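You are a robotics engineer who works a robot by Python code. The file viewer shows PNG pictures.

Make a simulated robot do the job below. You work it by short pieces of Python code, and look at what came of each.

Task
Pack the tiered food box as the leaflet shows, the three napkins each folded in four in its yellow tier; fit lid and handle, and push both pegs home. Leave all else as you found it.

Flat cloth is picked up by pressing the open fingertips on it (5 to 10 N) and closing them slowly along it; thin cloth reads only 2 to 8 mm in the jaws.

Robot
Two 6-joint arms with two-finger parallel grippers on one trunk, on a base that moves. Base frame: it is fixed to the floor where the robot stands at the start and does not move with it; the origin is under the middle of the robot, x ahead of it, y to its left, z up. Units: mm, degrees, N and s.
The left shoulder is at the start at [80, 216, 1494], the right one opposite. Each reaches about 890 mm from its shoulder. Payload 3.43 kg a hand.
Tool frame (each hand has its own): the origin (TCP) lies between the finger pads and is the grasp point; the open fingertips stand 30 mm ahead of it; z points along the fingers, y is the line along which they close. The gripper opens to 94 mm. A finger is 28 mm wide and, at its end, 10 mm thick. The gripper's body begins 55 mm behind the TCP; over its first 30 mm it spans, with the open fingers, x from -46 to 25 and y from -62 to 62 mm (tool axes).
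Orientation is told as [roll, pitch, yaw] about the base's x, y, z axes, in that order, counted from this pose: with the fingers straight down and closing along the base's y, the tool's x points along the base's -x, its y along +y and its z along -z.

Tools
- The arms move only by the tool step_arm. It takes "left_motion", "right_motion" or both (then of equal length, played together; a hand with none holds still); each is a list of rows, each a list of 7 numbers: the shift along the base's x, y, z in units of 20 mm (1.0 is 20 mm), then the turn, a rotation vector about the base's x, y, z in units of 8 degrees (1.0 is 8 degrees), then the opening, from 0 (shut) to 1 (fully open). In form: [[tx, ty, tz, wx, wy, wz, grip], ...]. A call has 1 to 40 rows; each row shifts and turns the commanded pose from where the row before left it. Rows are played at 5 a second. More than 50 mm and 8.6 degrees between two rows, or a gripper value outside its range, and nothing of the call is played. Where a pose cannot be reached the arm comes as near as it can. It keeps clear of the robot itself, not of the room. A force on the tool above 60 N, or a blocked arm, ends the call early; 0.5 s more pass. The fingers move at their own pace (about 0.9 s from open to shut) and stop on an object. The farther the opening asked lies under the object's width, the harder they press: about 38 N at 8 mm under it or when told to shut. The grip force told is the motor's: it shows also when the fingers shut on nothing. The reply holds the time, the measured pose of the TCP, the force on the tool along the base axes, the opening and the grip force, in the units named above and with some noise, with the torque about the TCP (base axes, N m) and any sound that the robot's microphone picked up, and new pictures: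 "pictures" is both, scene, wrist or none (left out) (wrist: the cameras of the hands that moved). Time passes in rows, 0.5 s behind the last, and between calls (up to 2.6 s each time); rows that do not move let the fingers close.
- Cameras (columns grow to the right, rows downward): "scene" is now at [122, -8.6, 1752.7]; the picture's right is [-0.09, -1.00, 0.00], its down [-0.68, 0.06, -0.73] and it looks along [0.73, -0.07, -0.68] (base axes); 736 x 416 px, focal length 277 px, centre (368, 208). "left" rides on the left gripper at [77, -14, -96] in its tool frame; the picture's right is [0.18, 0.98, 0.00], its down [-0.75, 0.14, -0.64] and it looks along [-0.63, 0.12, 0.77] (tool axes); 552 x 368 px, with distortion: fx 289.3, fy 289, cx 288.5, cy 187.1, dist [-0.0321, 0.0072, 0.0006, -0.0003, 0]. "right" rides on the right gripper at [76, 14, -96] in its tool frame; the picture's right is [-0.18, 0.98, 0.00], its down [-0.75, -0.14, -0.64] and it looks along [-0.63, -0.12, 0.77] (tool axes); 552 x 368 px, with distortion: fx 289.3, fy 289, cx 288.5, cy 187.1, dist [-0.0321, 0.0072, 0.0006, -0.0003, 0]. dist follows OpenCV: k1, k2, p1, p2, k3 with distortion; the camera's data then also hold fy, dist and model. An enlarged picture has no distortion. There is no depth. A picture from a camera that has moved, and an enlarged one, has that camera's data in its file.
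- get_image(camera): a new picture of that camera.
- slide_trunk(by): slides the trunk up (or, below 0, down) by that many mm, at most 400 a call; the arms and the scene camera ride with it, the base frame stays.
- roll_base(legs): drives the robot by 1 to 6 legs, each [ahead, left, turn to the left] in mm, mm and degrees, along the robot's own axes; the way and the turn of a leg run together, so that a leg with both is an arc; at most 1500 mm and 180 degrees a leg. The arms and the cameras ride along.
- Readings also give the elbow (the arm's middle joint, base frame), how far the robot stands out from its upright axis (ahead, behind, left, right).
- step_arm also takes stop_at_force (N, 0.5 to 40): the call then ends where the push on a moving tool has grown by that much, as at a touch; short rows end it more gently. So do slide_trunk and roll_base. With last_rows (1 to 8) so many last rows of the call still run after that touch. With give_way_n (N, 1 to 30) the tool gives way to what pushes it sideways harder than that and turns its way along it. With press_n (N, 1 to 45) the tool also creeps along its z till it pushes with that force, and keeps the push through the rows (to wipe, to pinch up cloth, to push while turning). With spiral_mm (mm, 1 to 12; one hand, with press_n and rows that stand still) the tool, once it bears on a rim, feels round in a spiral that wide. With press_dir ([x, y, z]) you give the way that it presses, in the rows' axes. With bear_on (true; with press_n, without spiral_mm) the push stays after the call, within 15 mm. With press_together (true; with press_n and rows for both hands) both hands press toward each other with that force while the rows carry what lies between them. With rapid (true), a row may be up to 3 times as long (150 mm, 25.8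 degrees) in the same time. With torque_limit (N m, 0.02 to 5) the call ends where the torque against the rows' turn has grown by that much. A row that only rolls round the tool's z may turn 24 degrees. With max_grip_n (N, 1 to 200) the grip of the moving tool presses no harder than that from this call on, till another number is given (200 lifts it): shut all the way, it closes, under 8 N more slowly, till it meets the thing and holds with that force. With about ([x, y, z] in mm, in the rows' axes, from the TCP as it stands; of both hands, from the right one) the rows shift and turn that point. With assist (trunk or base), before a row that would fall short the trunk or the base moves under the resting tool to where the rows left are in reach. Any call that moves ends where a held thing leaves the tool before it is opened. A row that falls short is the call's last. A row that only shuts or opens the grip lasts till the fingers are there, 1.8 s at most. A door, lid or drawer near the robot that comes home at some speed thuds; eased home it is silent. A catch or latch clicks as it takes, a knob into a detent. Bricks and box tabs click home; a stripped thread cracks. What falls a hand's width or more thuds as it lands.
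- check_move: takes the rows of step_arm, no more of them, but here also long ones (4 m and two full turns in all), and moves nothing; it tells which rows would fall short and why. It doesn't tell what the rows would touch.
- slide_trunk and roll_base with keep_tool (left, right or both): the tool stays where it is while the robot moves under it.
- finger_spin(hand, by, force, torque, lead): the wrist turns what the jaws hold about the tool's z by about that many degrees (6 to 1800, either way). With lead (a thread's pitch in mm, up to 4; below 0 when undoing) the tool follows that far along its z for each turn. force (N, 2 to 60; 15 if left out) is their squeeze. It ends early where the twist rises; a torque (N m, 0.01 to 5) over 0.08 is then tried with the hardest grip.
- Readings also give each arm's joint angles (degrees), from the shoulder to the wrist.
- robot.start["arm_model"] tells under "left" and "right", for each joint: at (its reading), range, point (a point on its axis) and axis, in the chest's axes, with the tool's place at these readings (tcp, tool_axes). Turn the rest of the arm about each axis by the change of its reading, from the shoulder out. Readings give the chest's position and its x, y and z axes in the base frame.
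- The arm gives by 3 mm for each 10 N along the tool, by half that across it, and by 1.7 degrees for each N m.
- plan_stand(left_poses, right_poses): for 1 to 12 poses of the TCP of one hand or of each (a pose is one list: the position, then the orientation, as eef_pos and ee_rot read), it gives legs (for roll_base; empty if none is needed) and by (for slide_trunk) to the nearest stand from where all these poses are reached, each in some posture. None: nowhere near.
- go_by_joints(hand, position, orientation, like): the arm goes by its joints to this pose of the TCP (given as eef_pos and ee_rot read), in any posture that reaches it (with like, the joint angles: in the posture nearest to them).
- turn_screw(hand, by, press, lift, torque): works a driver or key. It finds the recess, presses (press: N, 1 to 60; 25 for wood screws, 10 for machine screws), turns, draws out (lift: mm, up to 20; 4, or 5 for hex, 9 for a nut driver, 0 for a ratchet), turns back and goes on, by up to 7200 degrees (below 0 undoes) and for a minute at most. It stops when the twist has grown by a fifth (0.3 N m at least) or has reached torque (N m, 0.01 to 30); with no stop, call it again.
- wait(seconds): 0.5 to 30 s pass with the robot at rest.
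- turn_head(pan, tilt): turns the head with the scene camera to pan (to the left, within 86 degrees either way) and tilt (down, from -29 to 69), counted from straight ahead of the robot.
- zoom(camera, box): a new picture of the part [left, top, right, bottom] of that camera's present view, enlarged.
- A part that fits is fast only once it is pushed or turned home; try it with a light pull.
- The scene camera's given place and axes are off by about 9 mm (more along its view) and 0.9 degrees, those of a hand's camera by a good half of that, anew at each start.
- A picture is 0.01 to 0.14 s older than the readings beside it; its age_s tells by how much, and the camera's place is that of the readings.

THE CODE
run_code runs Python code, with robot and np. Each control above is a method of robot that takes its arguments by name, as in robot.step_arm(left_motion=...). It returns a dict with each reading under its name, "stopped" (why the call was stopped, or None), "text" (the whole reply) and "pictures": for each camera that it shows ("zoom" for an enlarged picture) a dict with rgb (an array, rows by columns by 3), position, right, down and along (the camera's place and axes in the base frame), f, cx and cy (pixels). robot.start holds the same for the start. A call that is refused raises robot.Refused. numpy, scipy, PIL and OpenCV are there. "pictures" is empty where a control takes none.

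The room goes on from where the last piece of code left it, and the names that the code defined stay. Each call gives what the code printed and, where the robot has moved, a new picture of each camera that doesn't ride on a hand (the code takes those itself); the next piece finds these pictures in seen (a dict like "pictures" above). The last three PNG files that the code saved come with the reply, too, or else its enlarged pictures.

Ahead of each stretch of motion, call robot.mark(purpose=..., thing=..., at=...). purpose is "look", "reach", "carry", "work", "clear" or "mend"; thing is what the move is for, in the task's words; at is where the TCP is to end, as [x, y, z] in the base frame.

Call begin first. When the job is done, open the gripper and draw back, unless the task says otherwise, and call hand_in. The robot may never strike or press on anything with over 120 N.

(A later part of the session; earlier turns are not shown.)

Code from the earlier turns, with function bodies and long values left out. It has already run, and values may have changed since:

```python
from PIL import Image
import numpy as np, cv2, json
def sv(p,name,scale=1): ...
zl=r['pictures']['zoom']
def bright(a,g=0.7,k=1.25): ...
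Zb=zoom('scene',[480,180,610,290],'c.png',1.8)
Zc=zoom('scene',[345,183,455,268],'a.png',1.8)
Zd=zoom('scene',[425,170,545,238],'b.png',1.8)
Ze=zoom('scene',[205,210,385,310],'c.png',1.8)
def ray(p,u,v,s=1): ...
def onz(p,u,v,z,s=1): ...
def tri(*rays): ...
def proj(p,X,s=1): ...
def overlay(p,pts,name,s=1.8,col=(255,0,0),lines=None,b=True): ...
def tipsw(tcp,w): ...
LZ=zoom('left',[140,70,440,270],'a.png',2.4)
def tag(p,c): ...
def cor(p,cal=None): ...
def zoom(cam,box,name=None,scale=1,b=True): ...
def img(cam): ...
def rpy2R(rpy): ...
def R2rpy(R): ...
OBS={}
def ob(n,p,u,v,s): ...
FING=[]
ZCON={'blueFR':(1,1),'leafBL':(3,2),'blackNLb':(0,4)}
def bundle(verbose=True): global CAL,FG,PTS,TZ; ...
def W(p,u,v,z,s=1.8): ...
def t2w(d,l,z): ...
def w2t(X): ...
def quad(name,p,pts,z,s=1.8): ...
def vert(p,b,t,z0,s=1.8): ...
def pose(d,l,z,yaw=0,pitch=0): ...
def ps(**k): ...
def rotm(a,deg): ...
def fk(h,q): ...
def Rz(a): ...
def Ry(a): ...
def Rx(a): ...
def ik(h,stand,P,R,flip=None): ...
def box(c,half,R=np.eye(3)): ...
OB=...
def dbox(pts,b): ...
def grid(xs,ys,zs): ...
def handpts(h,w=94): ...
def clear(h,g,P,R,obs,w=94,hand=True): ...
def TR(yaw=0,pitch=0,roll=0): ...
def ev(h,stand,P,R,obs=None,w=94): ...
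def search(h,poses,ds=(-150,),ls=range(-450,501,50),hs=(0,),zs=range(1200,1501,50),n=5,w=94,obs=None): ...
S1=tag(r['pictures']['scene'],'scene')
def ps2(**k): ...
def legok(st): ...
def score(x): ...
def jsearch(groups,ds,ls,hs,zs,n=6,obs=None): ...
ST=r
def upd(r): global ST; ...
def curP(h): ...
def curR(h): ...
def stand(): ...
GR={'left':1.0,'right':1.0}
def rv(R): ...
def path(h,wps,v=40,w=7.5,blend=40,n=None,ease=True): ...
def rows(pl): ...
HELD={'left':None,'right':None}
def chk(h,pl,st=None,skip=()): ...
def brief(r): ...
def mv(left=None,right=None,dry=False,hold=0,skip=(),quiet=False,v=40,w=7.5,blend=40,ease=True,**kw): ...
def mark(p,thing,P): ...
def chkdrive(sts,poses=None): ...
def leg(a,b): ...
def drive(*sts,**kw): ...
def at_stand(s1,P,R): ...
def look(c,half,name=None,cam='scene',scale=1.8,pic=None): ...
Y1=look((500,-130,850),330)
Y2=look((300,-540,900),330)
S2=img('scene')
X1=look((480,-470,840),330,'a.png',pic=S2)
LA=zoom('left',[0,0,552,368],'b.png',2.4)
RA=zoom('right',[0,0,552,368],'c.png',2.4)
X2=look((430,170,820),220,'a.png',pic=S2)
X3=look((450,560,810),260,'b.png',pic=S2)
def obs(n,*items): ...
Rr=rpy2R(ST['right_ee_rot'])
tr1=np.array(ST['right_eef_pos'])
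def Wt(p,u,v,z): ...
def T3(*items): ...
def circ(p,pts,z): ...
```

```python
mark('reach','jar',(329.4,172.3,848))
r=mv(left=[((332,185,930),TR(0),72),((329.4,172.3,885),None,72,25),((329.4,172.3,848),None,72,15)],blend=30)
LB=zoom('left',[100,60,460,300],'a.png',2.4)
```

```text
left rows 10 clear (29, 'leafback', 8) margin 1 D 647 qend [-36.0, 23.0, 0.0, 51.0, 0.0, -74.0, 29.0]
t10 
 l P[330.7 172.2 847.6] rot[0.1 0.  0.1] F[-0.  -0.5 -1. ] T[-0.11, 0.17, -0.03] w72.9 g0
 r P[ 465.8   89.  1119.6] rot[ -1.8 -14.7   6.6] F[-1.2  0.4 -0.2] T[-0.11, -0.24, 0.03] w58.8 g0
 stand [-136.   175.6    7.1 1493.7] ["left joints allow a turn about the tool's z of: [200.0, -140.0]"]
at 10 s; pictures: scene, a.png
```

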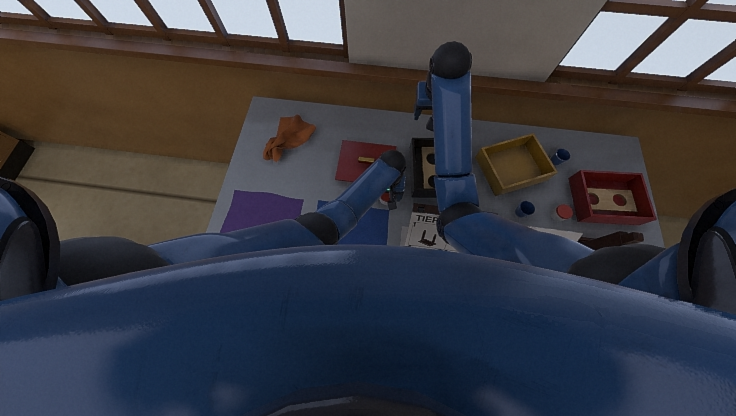

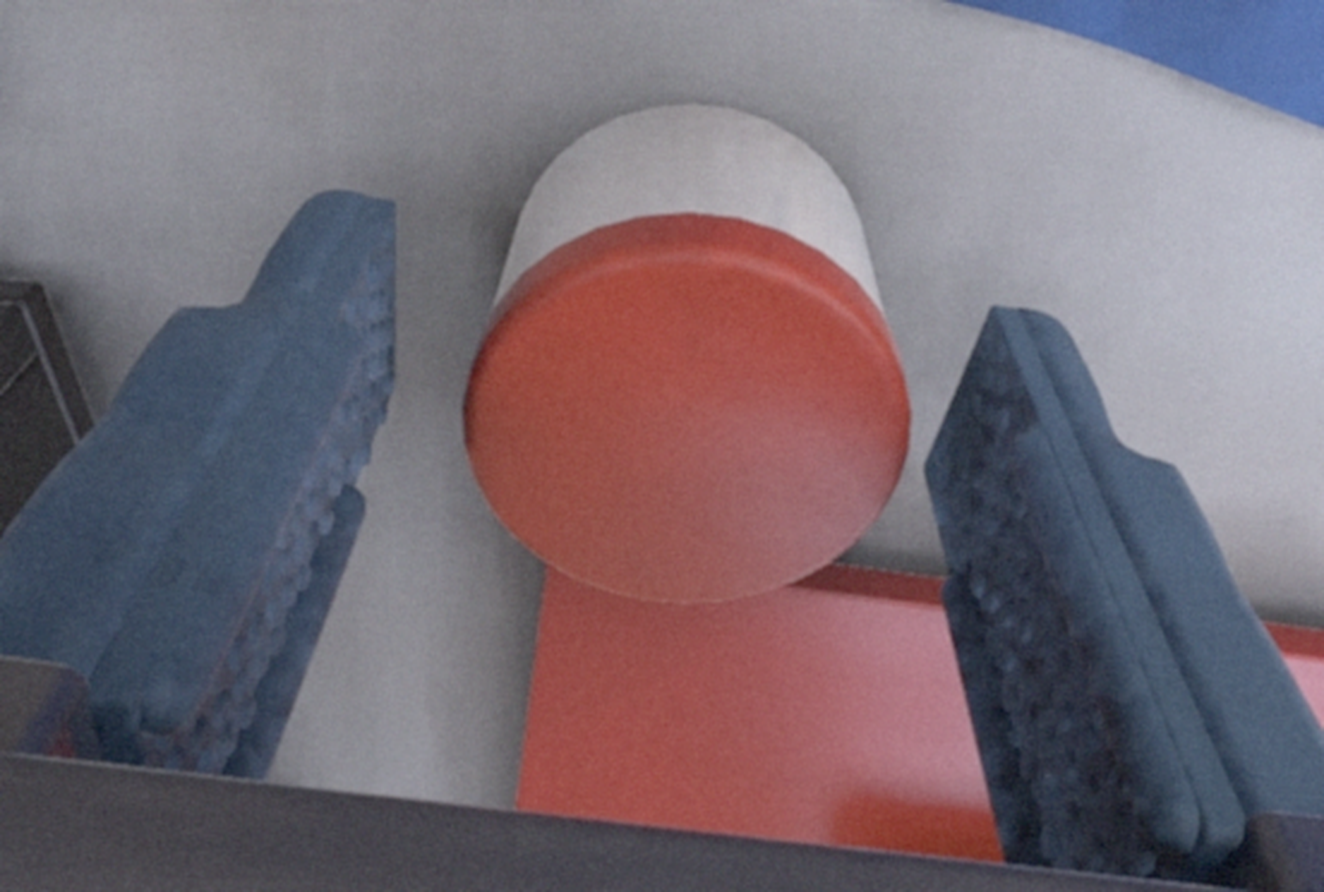

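```python
print(circ(LB,[(466,425),(910,428),(690,603),(545,562),(830,565),(690,258)],842), circ(LB,[(695,104),(540,175),(845,185),(610,122),(780,125)],802.8))
def grip(h,wmm,**kw):
    r=upd(robot.step_arm(**{h+'_motion':[[0,0,0,0,0,0,wmm/94]]},**kw)); GR[h]=wmm/94; brief(r); return r
r=grip('left',0,max_grip_n=25)
LC=zoom('left',[100,60,460,300],'a.png',2.4)
mv(left=[((331,175,900),None,None),((356,290,1040),TR(0,0),None)],right=[((452,93,1030),TR(6.8,0),42),((449.7,92.8,925),None,42)],dry=True)
```

```text
(array([329.9, 172.7]), np.float64(49.9)) (array([329.7, 172.5]), np.float64(51.0))
t11 
 l P[330.5 172.  847.7] rot[0.  0.  0.1] F[-1.5  0.4  0.5] T[-0.27, -0.03, -0.12] w50.0 g22
 r P[ 465.5   89.  1119.8] rot[ -1.8 -14.7   6.6] F[-1.2  0.4 -0.2] T[-0.13, -0.23, 0.02] w58.8 g0
 stand [-136.4  175.7    7.1 1493.7] ["left joints allow a turn about the tool's z of: [200.0, -140.0]"]
left rows 8 clear (29, 'leafback', 0) margin 3 D 646 qend [-21.0, 18.0, 0.0, 94.0, 0.0, -112.0, 14.0]
right rows 8 clear (15, 'leaf', 8) margin 6 D 615 qend [-7.0, 24.0, 0.0, 65.0, -0.0, -88.0, 7.0]
every row is in reach
at 11 s; pictures: scene, a.png
```

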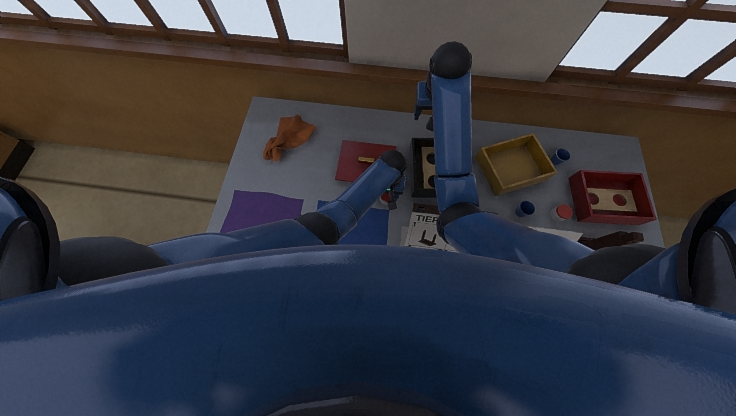

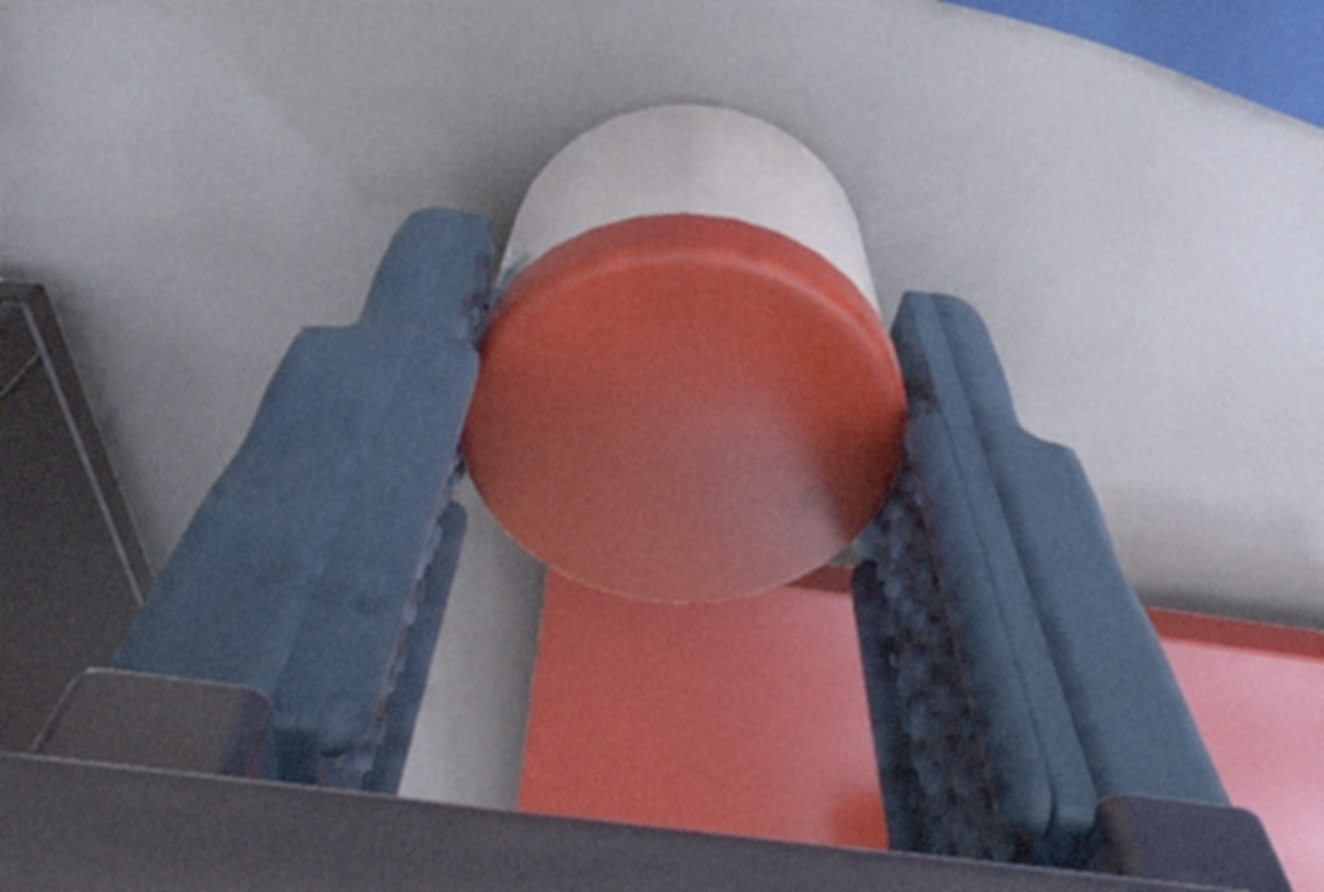

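```python
JOFF={'A':np.array([0.7,0,45.0])}  # jar's bottom centre in the tool frame
OB['table']=box((360,0,782.5),(362,780,20)); OB['leaf']=box((117,-105,937),(3,212,153),Ry(29.5))
n=np.cross(PTS['p9BR']-PTS['p9BL'],PTS['p5TL']-PTS['p9BL'])
for uv in[(155,113),(557,18)]:
    o,d=ray(cor(zl),*uv); print('leaf top',w2t(o+d*((PTS['p9BL']-o)@n)/(d@n)))
print(T3((Zc,537,540),(Y1,421,630)), T3((Zd,822,519),(Zb,354,253),(Y2,295*1.8,193*1.8)))
s=list(stand())
for zz in(1493.7,1508):
    s[3]=zz
    print([ (z,e['c'],e['D']) for z in(1030,980,925,890,857) for e in [ev('right',s,(449.7,92.8,z),TR(6.8),None,42)]])
# true forearm radius from the picture
e=[x for x in ik('right',stand(),curP('right'),curR('right')) if x[1]>0][0][2]
overlay(cor(X2),[],'a.png',lines=[[t2w(*e['F']),t2w(*e['W'])],[t2w(*(e['F']+[0,54,0])),t2w(*(e['F']*.65+e['W']*.35+[0,48,0])),t2w(*(e['W']+[0,38,0]))]])
```

```text
leaf top [ 190.8  109.2 1070.3]
leaf top [ 191.2 -308.2 1069.9]
(array([ 205.9,  102.4, 1048.8]), [0.1, 0.1]) (array([ 198.3, -316.6, 1060.5]), [0.2, 0.4, 0.2])
[(1030, 24, 559), (980, 20, 584), (925, 14, 615), (890, 14, 636), (857, 19, 657)]
[(1030, 36, 566), (980, 33, 591), (925, 28, 623), (890, 29, 645), (857, 38, 667)]
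at 11 s; pictures: a.png
```

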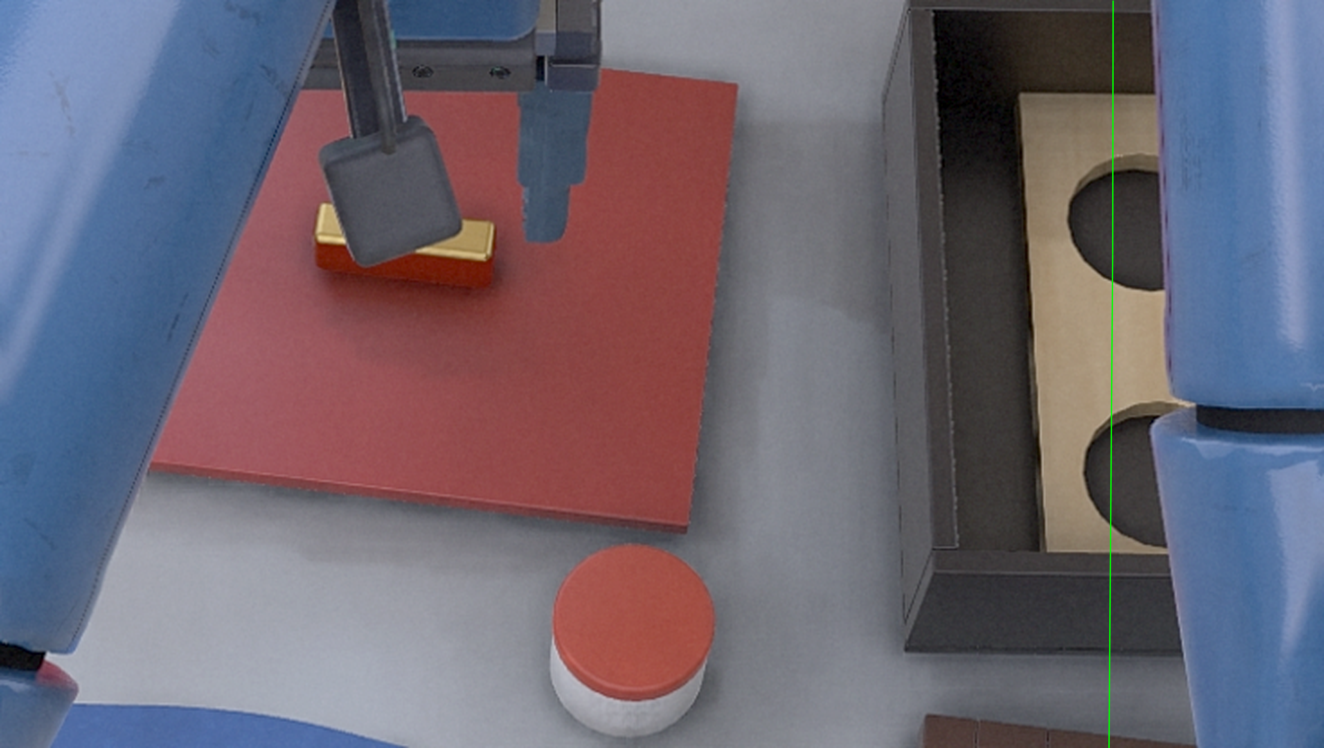

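```python
mark('carry','jar',(356,290,1050))
r=upd(robot.slide_trunk(by=14)); 
mark('reach','black tier',(449.7,92.8,857))
r=mv(left=[((331,176,915),None,None),((356,290,1050),TR(0,0),None)],right=[((452,93,1040),TR(6.8,0),42),((449.7,92.8,915),None,42)])
RB=zoom('right',[0,0,552,368],'a.png',2.4)
```

```text
left rows 8 clear (29, 'leafback', 0) margin 4 D 647 qend [-21.0, 18.0, 0.0, 94.0, 0.0, -111.0, 14.0]
right rows 8 clear (28, 'leaf', 7) margin 6 D 629 qend [-7.0, 25.0, 0.0, 59.0, -0.0, -83.0, 7.0]
t14 
 l P[ 355.8  290.4 1050. ] rot[0.  0.1 0.1] F[-0.6 -0.2  0.2] T[-0.08, 0.2, -0.09] w50.0 g22
 r P[450.8  93.  915.3] rot[0.1 0.1 6.8] F[-0.9 -0.3  1.7] T[-0.07, -0.21, 0.04] w42.9 g0
 stand [-136.1  175.8    7.1 1507.8] ["left joints allow a turn about the tool's z of: [180.0, -150.0]", "right joints allow a turn about the tool's z of: [160.0, -180.0]"]
at 14 s; pictures: scene, a.png
```

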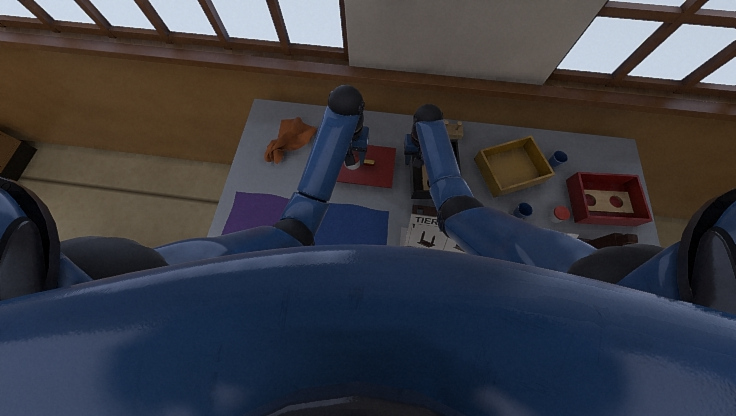

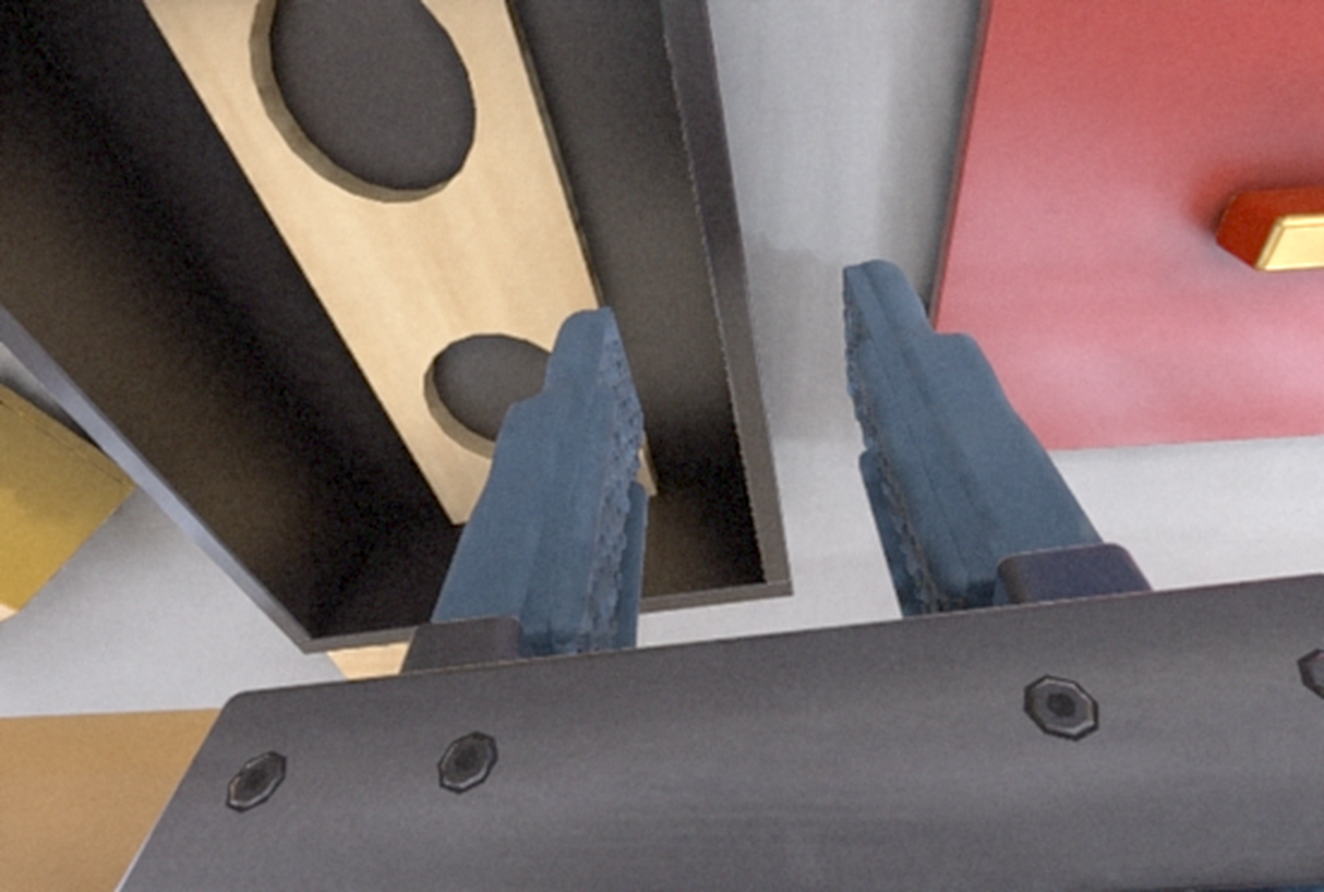

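```python
obs('blackFLt',(RB,792,595)); obs('blackFRt',(RB,305,654)); obs('bInsFL',(RB,657,495)); obs('bInsFR',(RB,453,526)); obs('yFLb',(RB,136,486))
bundle()
for n in('blackNLt','blackFLt','blackFRt','bInsFL'): print(n,w2t(PTS[n]))
a=Wt(RB,709,0,869.5); b=Wt(RB,792,595,869.5); c=Wt(RB,661,0,869.5); d=Wt(RB,765,582,869.5)
print(a,b,c,d,np.degrees(np.arctan2(*(b-a)[[1,0]])),np.degrees(np.arctan2(*(d-c)[[1,0]])))
print('hole',circ(RB,[(250,40),(275,115),(345,186),(400,202),(462,168),(475,110),(445,25)],822.5))
```

```text
scene [1.62, 5.32, -9.63, -0.8, -0.41, -0.86] sd [1.25, 1.68, 0.76, 0.08, 0.07, 0.03]
left [1.64, -3.88, 8.07, 0.26, -0.2, -0.25] sd [0.45, 0.77, 1.32, 0.14, 0.11, 0.09]
right [-9.22, 0.01, 9.58, -0.11, -0.0, 0.01] sd [0.45, 0.68, 1.42, 0.14, 0.13, 0.08]
fing [48.2 29.  13.8] table 802.8 +- 1.9 cost 30.0
[('blackNLt', 'scene', [2.3, 0.7]), ('yNLt', 'scene', [-2.4, 1.0]), ('pegL', 'left', [-0.1, 2.2])]
blackNLt [346.1  84.7 868.7]
blackFLt [551.8 109.1 869.8]
blackFRt [571.8 -58.6 870. ]
bInsFL [549.7  64.4 822.6]
[392.9  91.2 869.5] [551.9 109.3 869.5] [392.3  83.2 869.5] [544.9 100.7 869.5] 6.49558159174102 6.562663530092887
hole (array([410.8,   8.1]), np.float64(51.8))
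at 14 s; pictures: none, as the robot has not moved
```

```python
r=mv(right=[((448.3,93.6,885),TR(6.55),36),((448.3,93.6,857),None,30)],v=20)
r=grip('right',0,max_grip_n=200)
RC=zoom('right',[0,0,552,368],'a.png',2.4)
```

```text
right rows 5 clear (28, 'leaf', 0) margin 32 D 665 qend [-7.0, 30.0, 0.0, 39.0, -0.0, -69.0, 8.0]
t16 
 l P[ 355.9  289.9 1049.9] rot[0.  0.  0.1] F[-0.3 -0.3  0.3] T[-0.07, 0.23, -0.08] w50.0 g22
 r P[448.1  93.5 857.1] rot[-0.3  0.1  6.7] F[0.6 0.3 0.6] T[-0.19, 0.01, 0.09] w28.9 g0
 stand [-136.1  175.7    7.1 1507.8] ["right joints allow a turn about the tool's z of: [160.0, -180.0]"]
t17 
 l P[ 356.   289.9 1049.9] rot[0.  0.  0.1] F[-0.3 -0.3  0.3] T[-0.06, 0.23, -0.08] w50.0 g22
 r P[448.3  93.6 857.3] rot[-0.2  0.1  6.8] F[0.1 0.4 0.4] T[-0.11, 0.02, 0.1] w12.2 g38
 stand [-136.1  175.8    7.1 1507.7] ["right joints allow a turn about the tool's z of: [160.0, -180.0]"]
at 17 s; pictures: scene, a.png
```

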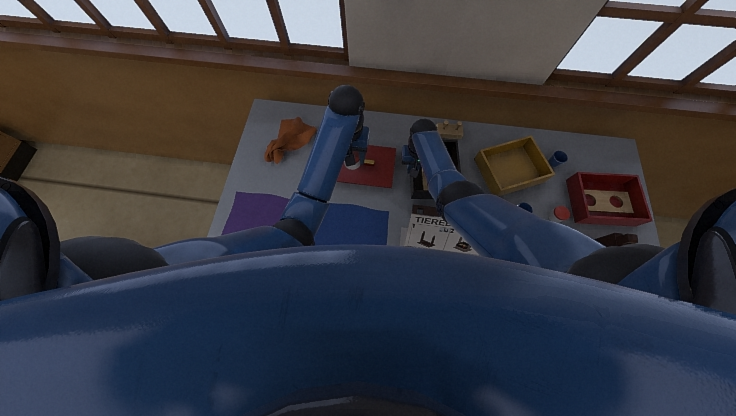

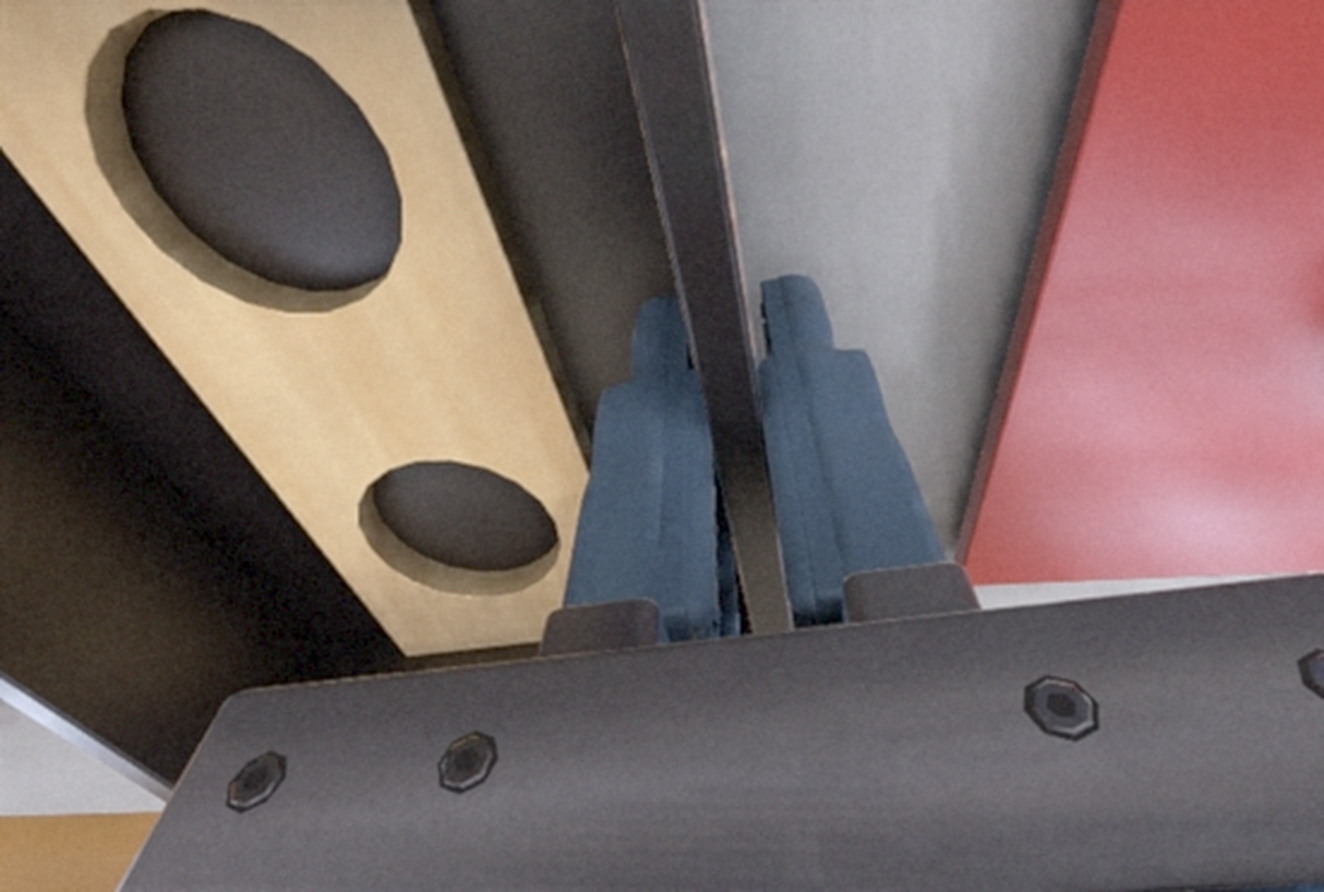

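```python
def tierpts(h,cx=0,side=-1):
    # tier held at a long wall; it extends along tool y * side
    return grid(np.linspace(-105,105,9)+cx,side*np.linspace(-4,166,7),[-12,20,54])
HELD['right']=tierpts('right',0,-1); HELD['left']=grid([-25,25],[-25,25],[10,45])
print((HELD['right']@curR('right').T+curP('right')).mean(0))
print('post tops',T3((Zb,919,66),(S1,1312*.9,106*.9)),T3((Zb,538,155),(Y2,460*1.8,120*1.8)))
for sd in(-290,-330,-370,-410):
    st=(sd,-520,0,1508)
    print(sd,[(z,p,e and (e['m'],e['c'])) for z,p in[(1175,15),(1175,22),(1175,30),(1100,10),(1100,15),(1050,0),(866,0)] for e in [ev('right',st,(105,-512,z),TR(90,p),None,12)]])
    print('   jarA',ev('left',st,(186,-560,862),TR(0),None,56))
```

```text
[457.9  13.1 836.9]
post tops (array([ 199.8, -654.5, 1105. ]), [0.4, 0.4]) (array([ 181.1, -384.1, 1127.2]), [0.2, 0.2])
-290 [(1175, 15, None), (1175, 22, None), (1175, 30, (2, 120)), (1100, 10, None), (1100, 15, (2, 80)), (1050, 0, None), (866, 0, (33, 54))]
   jarA {'q': [-33.0, 23.0, 0.0, 51.0, 0.0, -74.0, 33.0], 'm': 41, 'c': 17, 'k': 'postR', 'D': 646}
-330 [(1175, 15, None), (1175, 22, None), (1175, 30, (5, 120)), (1100, 10, (0, 76)), (1100, 15, (4, 80)), (1050, 0, (1, 54)), (866, 0, (35, 54))]
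   jarA {'q': [-30.0, 33.0, 0.0, 35.0, 0.0, -68.0, 30.0], 'm': 33, 'c': 17, 'k': 'postR', 'D': 671}
-370 [(1175, 15, None), (1175, 22, None), (1175, 30, (7, 120)), (1100, 10, (2, 76)), (1100, 15, (6, 80)), (1050, 0, (4, 54)), (866, 0, (38, 54))]
   jarA None
-410 [(1175, 15, None), (1175, 22, (3, 118)), (1175, 30, (10, 120)), (1100, 10, (5, 76)), (1100, 15, (9, 80)), (1050, 0, (6, 54)), (866, 0, (43, 54))]
   jarA None
at 17 s; pictures: none, as the robot has not moved
```

```python
SB=(-305,-515,0)
OB['postL']=box((186,-398,957),(21,12,160)); OB['postR']=box((186,-633,957),(21,12,160))
Pr,Rr=at_stand(SB,(70,-515,1155),TR(90,29)); Pl,Rl=at_stand(SB,(10,-265,1030),TR(0,0)); print(Pr,Pl)
wr=[((448.3,93.6,940),TR(6.55),None,30),((425,115,1085),TR(55,14),None),((330,175,1160),Rz(5)@TR(85,27),None),(Pr,Rr,None)]
wl=[(Pl,Rl,None)]
PL=mv(left=wl,right=wr,dry=True)
chkdrive([(-290,-20,2),SB],{'right':(Pr,Rr),'left':(Pl,Rl)})
chkdrive([SB],{'right':(Pr,Rr),'left':(Pl,Rl)})
print(min(np.linalg.norm((HELD['right']@b[1].T+b[0])[:,None]-(handpts('left',50)[0]@a[1].T+a[0])[None],axis=2).min() for a,b in zip(PL['left'],PL['right'])))
```

```text
[ 236.   222.1 1155. ] [ 145.7  462.8 1030. ]
left rows 18 clear (181, 'leaf', 0) margin 0 D 519 qend [8.0, -17.0, 0.0, 129.0, 0.0, -112.0, -8.0]
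right rows 18 clear (26, 'leaf', 3) margin 4 D 665 qend [-48.0, -1.0, 0.0, 133.0, -23.0, -111.0, -55.0]
every row is in reach
right drive clear (22, 'held-postL', 1, np.float64(0.57)) ends [  70. -515. 1155.] [-29.  -0.  90.]
left drive clear (87, 'held-leaf', 1, np.float64(0.21)) ends [  10. -265. 1030.] [0. 0. 0.]
right drive clear (3, 'held-postL', 0, np.float64(0.71)) ends [  70. -515. 1155.] [-29.  -0.  90.]
left drive clear (31, 'held-leaf', 0, np.float64(0.43)) ends [  10. -265. 1030.] [0. 0. 0.]
95.18185005740717
at 17 s; pictures: scene
```

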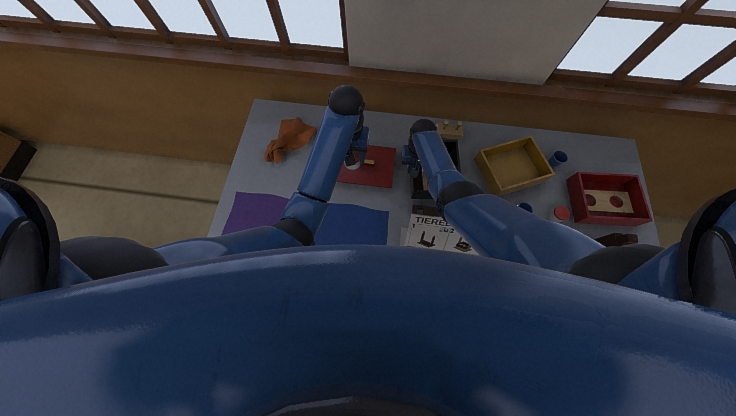

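```python
mark('carry','black tier',(105,-515,868))
r=mv(right=[((448.3,93.6,925),TR(6.55),None)],v=25)
RD=zoom('right',[0,0,552,368],'a.png',2.4)
```

```text
right rows 5 clear (27, 'leaf', 3) margin 29 D 665 qend [-7.0, 24.0, 0.0, 62.0, -0.0, -86.0, 8.0]
t18 
 l P[ 356.4  289.8 1049.8] rot[0.  0.1 0.1] F[-0.  -0.2 -0.3] T[-0.09, 0.26, -0.09] w50.0 g22
 r P[448.3  93.8 924.8] rot[ 0.6 -0.4  6.1] F[ 1.4 -0.  -3. ] T[0.26, 0.27, -0.06] w12.2 g38
 stand [-135.6  175.6    7.1 1507.7] ["right joints allow a turn about the tool's z of: [160.0, -180.0]"]
at 18 s; pictures: scene, a.png
```

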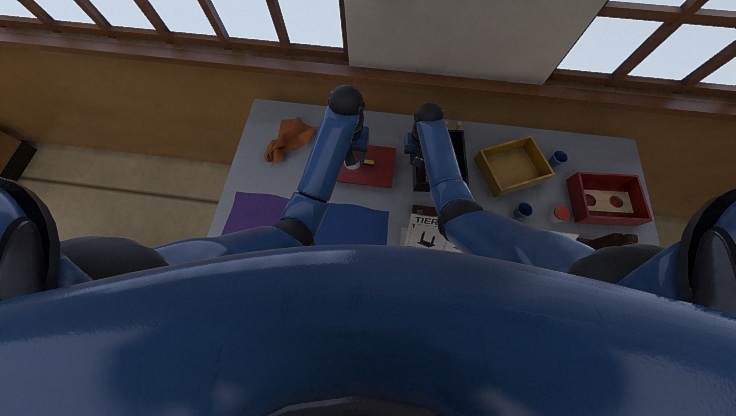

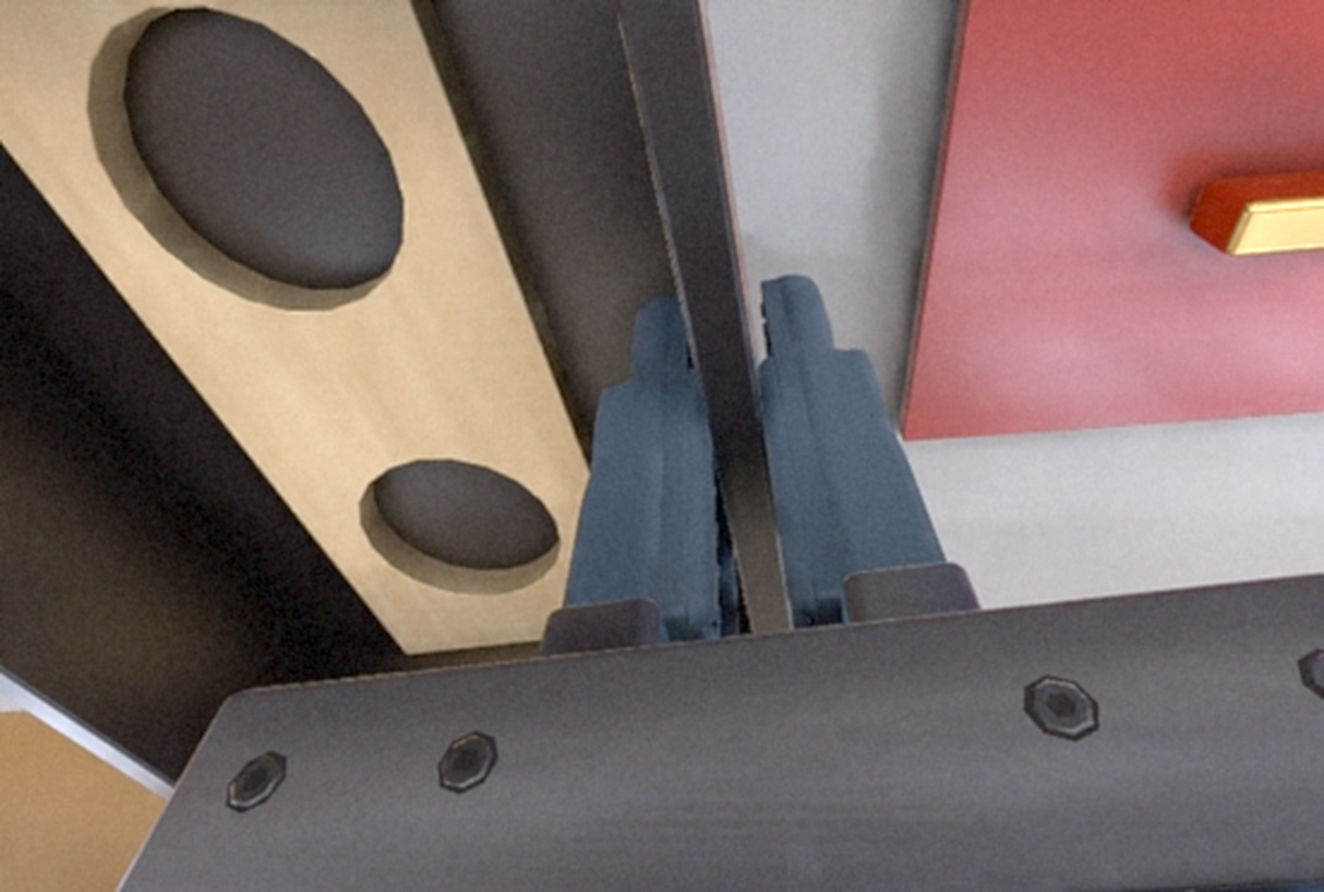

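```python
Pl,Rl=at_stand(SB,(10,-265,1020),TR(0,0))
r=mv(left=[(Pl,Rl,None)],right=wr[1:])
chkdrive([(-290,-20,2),SB])
r=drive((-290,-20,2),SB)
```

```text
left rows 16 clear (181, 'leaf', 0) margin 1 D 519 qend [8.0, -17.0, 0.0, 127.0, 0.0, -110.0, -8.0]
right rows 16 clear (25, 'leaf', 1) margin 4 D 620 qend [-48.0, -1.0, 0.0, 134.0, -23.0, -111.0, -54.0]
t22 
 l P[ 145.7  463.6 1019.8] rot[ 0.  -0.1  6.9] F[ 0.3  1.  -0.1] T[-0.33, 0.08, 0.01] w50.0 g22
 r P[ 235.7  221.8 1155. ] rot[-29.1   0.4  97. ] F[-0.8  1.9 -3.8] T[-0.36, 0.08, 0.12] w12.2 g38
 stand [-136.2  175.9    7.1 1507.8] ["left joints allow a turn about the tool's z of: [160.0, -180.0]", "right joints allow a turn about the tool's z of: [220.0, -110.0]"]
left drive clear (82, 'held-leaf', 1, np.float64(0.21)) ends [  10.2 -264.2 1019.8] [ 0.  -0.1 -0.2]
right drive clear (23, 'held-postL', 1, np.float64(0.57)) ends [  69.7 -515.4 1155. ] [-29.1   0.4  89.9]
t27 
 l P[  11.1 -269.1 1020.5] rot[ 0.2 -0.1 -0.8] F[ 0.3  0.4 -2.4] T[-0.14, 0.21, -0.18] w50.0 g22
 r P[  67.3 -520.2 1155. ] rot[-29.5   0.3  89.3] F[ 0.3  1.3 -4.7] T[-0.32, 0.22, -0.12] w12.2 g38
 stand [-307.5 -516.8   -0.6 1507.7]
at 27 s; pictures: scene
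```

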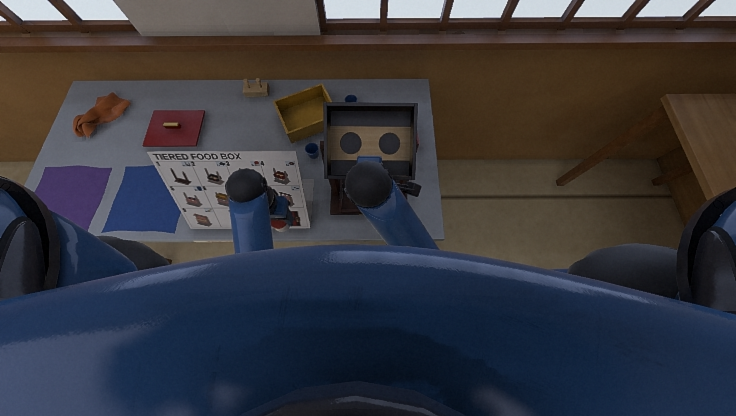

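```python
S3=img('scene')
V1=look((170,-515,900),290,'a.png',pic=S3)
RE=zoom('right',[0,0,552,368],'b.png',2.4)
V2=look((540,-130,850),260,'c.png',pic=S3)
```

```text
at 27 s; pictures: a.png, b.png, c.png
```

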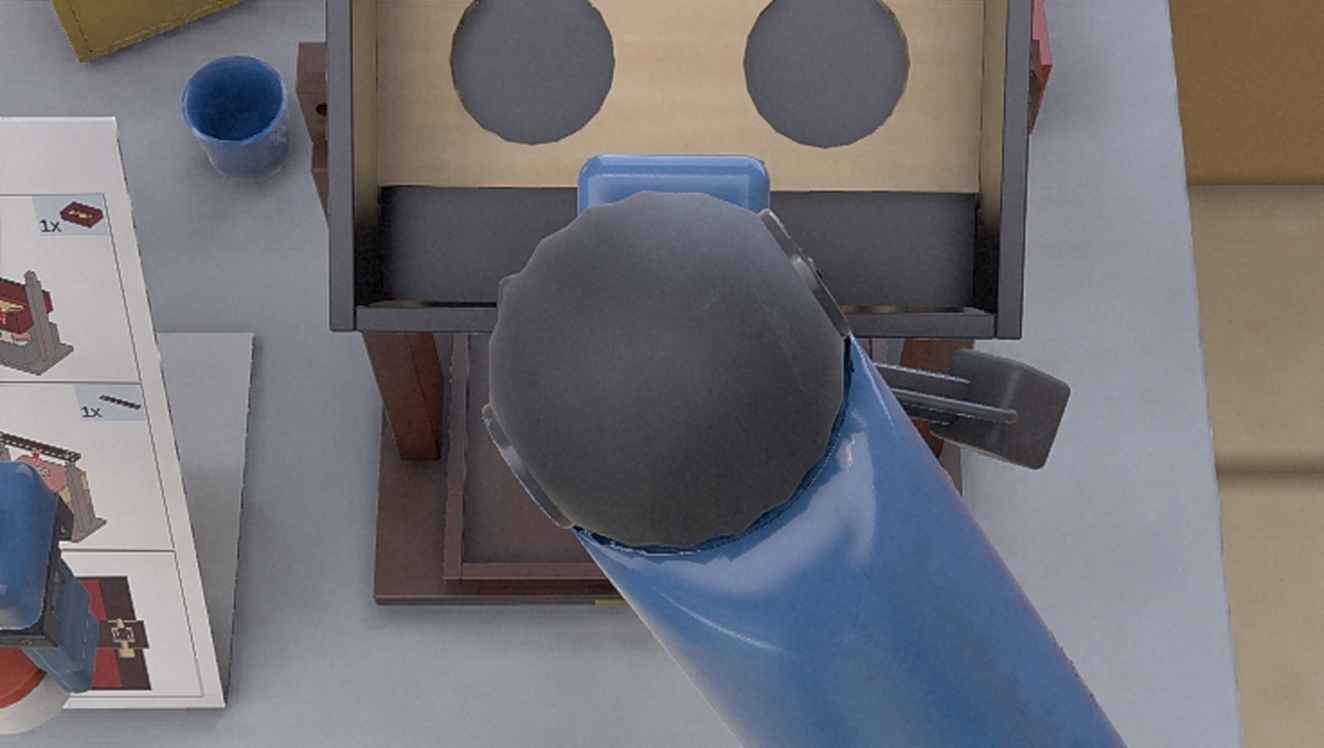

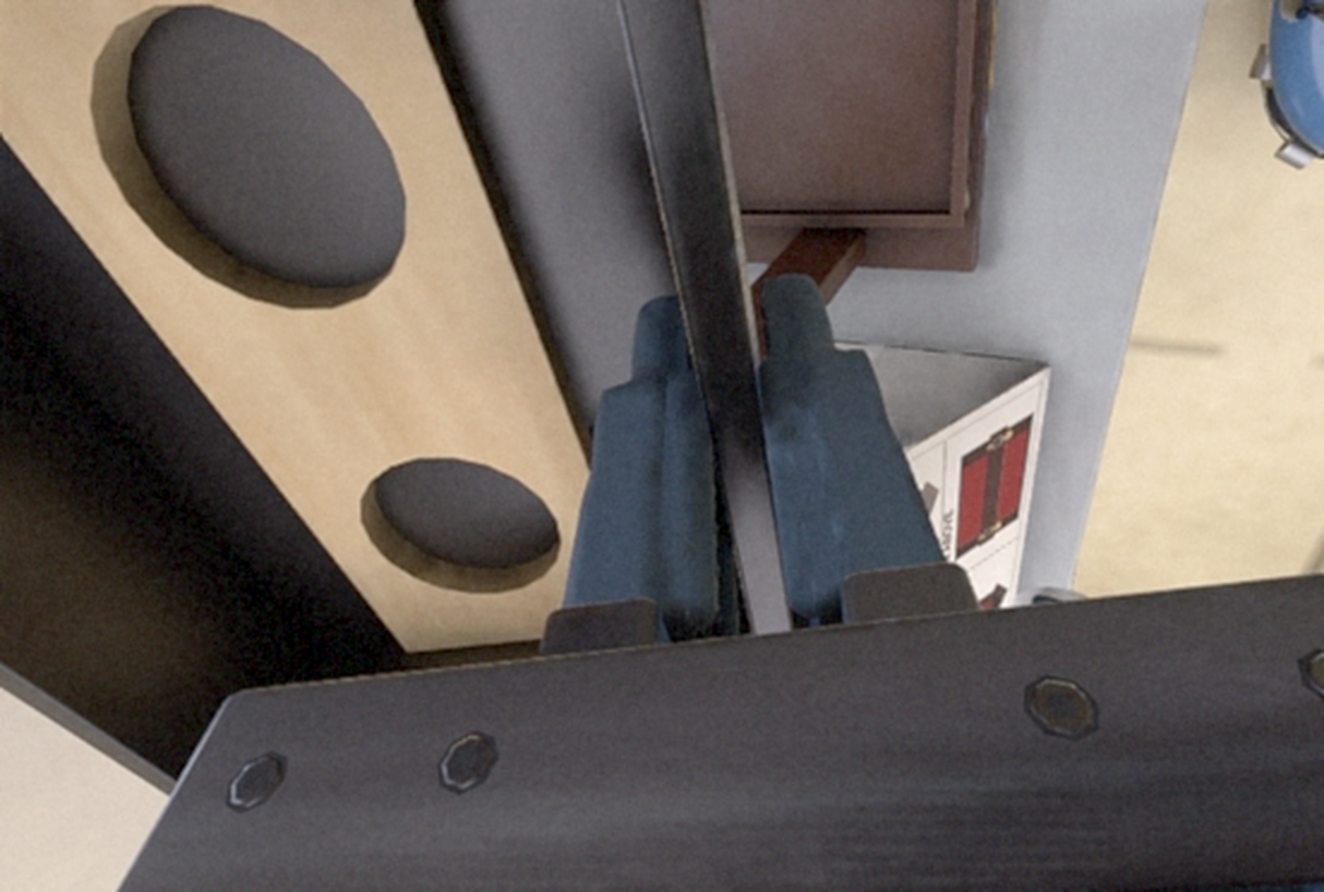

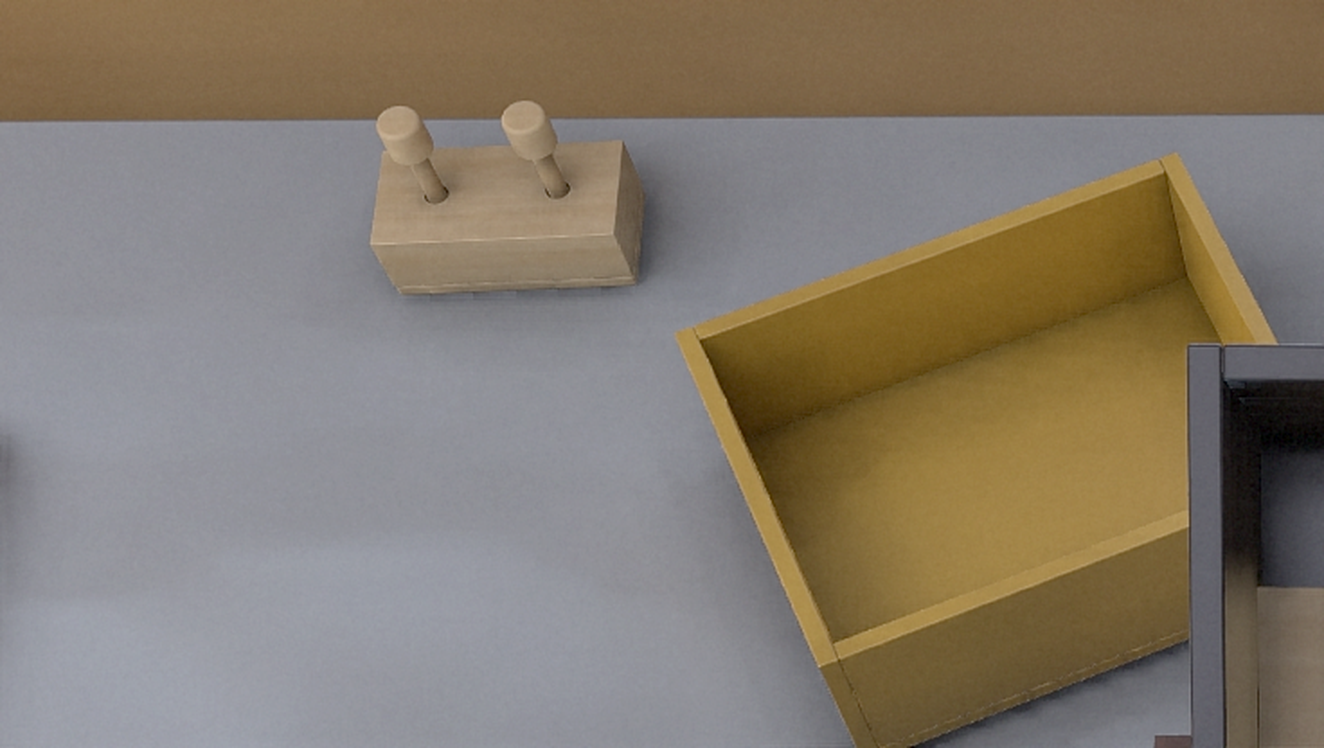

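```python
obs('baseFL',(V1,375,596),(RE,976,270),(Zb,407,654)); obs('rimFL',(V1,444,578),(RE,963,227),(Zb,461,622)); obs('rimiFL',(V1,463,562),(RE,949,211),(Zb,468,606))
obs('postLfoot',(V1,400,461),(RE,863,266))
obs('leafTR',(V1,115,118),(Zb,354,253),(Zd,822,519)); obs('leafBR',(V1,226,707),(RE,1051,368)); ob('leafBR',zl,563,286,1)
obs('pegL',(V2,399,121)); obs('pegR',(V2,523,115)); obs('yFLt',(V2,676,334)); obs('yFRt',(V2,1177,153)); obs('yNLt',(V2,819,668)); obs('yNLb',(V1,82,62)); obs('cupB',(V1,235,100))
obs('holeL',(V1,322,109),(Zb,547,192),(Zd,1137,421))
bundle()
for n in('baseFL','rimFL','rimiFL','postLfoot','leafTR','leafBR','pegL','pegR','cupB','holeL','yNLt','yFLt','yFRt','yNRt'): print(n,w2t(PTS[n]))
zr=w2t(PTS['rimFL'])[2]; zb=w2t(PTS['baseFL'])[2]
print('Zb rim',Wt(Zb,461,622,zr),Wt(Zb,750,531,zr),Wt(Zb,468,606,zr),Wt(Zb,729,528,zr),Wt(Zb,553,345,zr),'base',Wt(Zb,407,654,zb),Wt(Zb,796,536,zb),Wt(Zb,586,327,zb))
print('V1',Wt(V1,375,596,zb),Wt(V1,600,599,zb),Wt(V1,444,578,zr),Wt(V1,600,580,zr),Wt(V1,453,336,zr),Wt(V1,400,461,zb),Wt(V1,441,461,zb),Wt(V1,961,470,zb))
# the held tier in the tool frame
def ontool(p,u,v,h,zt):
    o,d=ray(cor(p),u,v,1.8 if p['cam']=='scene' else 2.4); R=rpy2R(ST[h+'_ee_rot']); o=R.T@(o-ST[h+'_eef_pos']); d=R.T@d
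    return o+d*(zt-o[2])/d[2]
V3=look((150,-518,1200),150,'a.png',pic=S3)
print([ontool(V1,u,v,'right',-12.3) for u,v in[(331,330),(1021,339)]],ontool(V2,1188,345,'right',-12.3))
```

```text
scene [1.78, 5.14, -9.54, -0.81, -0.44, -0.87] sd [1.06, 1.35, 0.66, 0.07, 0.06, 0.02]
left [1.47, -3.84, 8.18, 0.27, -0.13, -0.24] sd [0.43, 0.7, 1.05, 0.13, 0.1, 0.09]
right [-9.45, 0.14, 9.78, -0.06, 0.11, -0.0] sd [0.34, 0.57, 1.06, 0.12, 0.08, 0.08]
fing [48.1 28.9 13.8] table 802.8 +- 1.6 cost 39.7
[('blackNLt', 'scene', [2.4, 0.7]), ('yNLt', 'scene', [-2.3, 1.3]), ('pegL', 'left', [0.1, 2.5]), ('baseFL', 'right', [-2.5, -0.3]), ('postLfoot', 'right', [2.3, -0.4])]
baseFL [  98.1 -379.7  808.2]
rimFL [ 102.8 -413.5  821.4]
rimiFL [ 110.4 -423.   822.8]
postLfoot [ 158.3 -391.9  833.8]
leafTR [ 196.2 -312.8 1064.3]
leafBR [  44.6 -313.1  806.2]
pegL [650.6 -15.2 867.2]
pegR [653.  -64.9 868. ]
cupB [ 345.  -303.1  843.5]
holeL [ 176.3 -396.6 1102.8]
yNLt [ 390.5 -212.4  870.3]
yFLt [ 544.1 -140.2  868.5]
yFRt [ 632.6 -329.   869.3]
yNRt [ 479.9 -401.   869. ]
Zb rim [ 102.3 -413.2  821.4] [ 107.  -622.8  821.4] [ 110.3 -424.2  821.4] [ 112.4 -612.3  821.4] [ 265.7 -610.9  821.4] base [  98.8 -379.4  808.2] [ 102.  -660.4  808.2] [ 281.2 -656.7  808.2]
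V1 [  98.9 -380.2  808.2] [  97.7 -485.4  808.2] [ 103.2 -413.6  821.4] [ 102.4 -485.8  821.4] [ 227.2 -413.   821.4] [ 167.3 -388.6  808.2] [ 167.4 -408.3  808.2] [ 163.4 -656.8  808.2]
[array([-104.2,    2.6,  -12.3]), array([104.4,   3.1, -12.3])] [-103.8 -165.7  -12.3]
at 27 s; pictures: a.png
```

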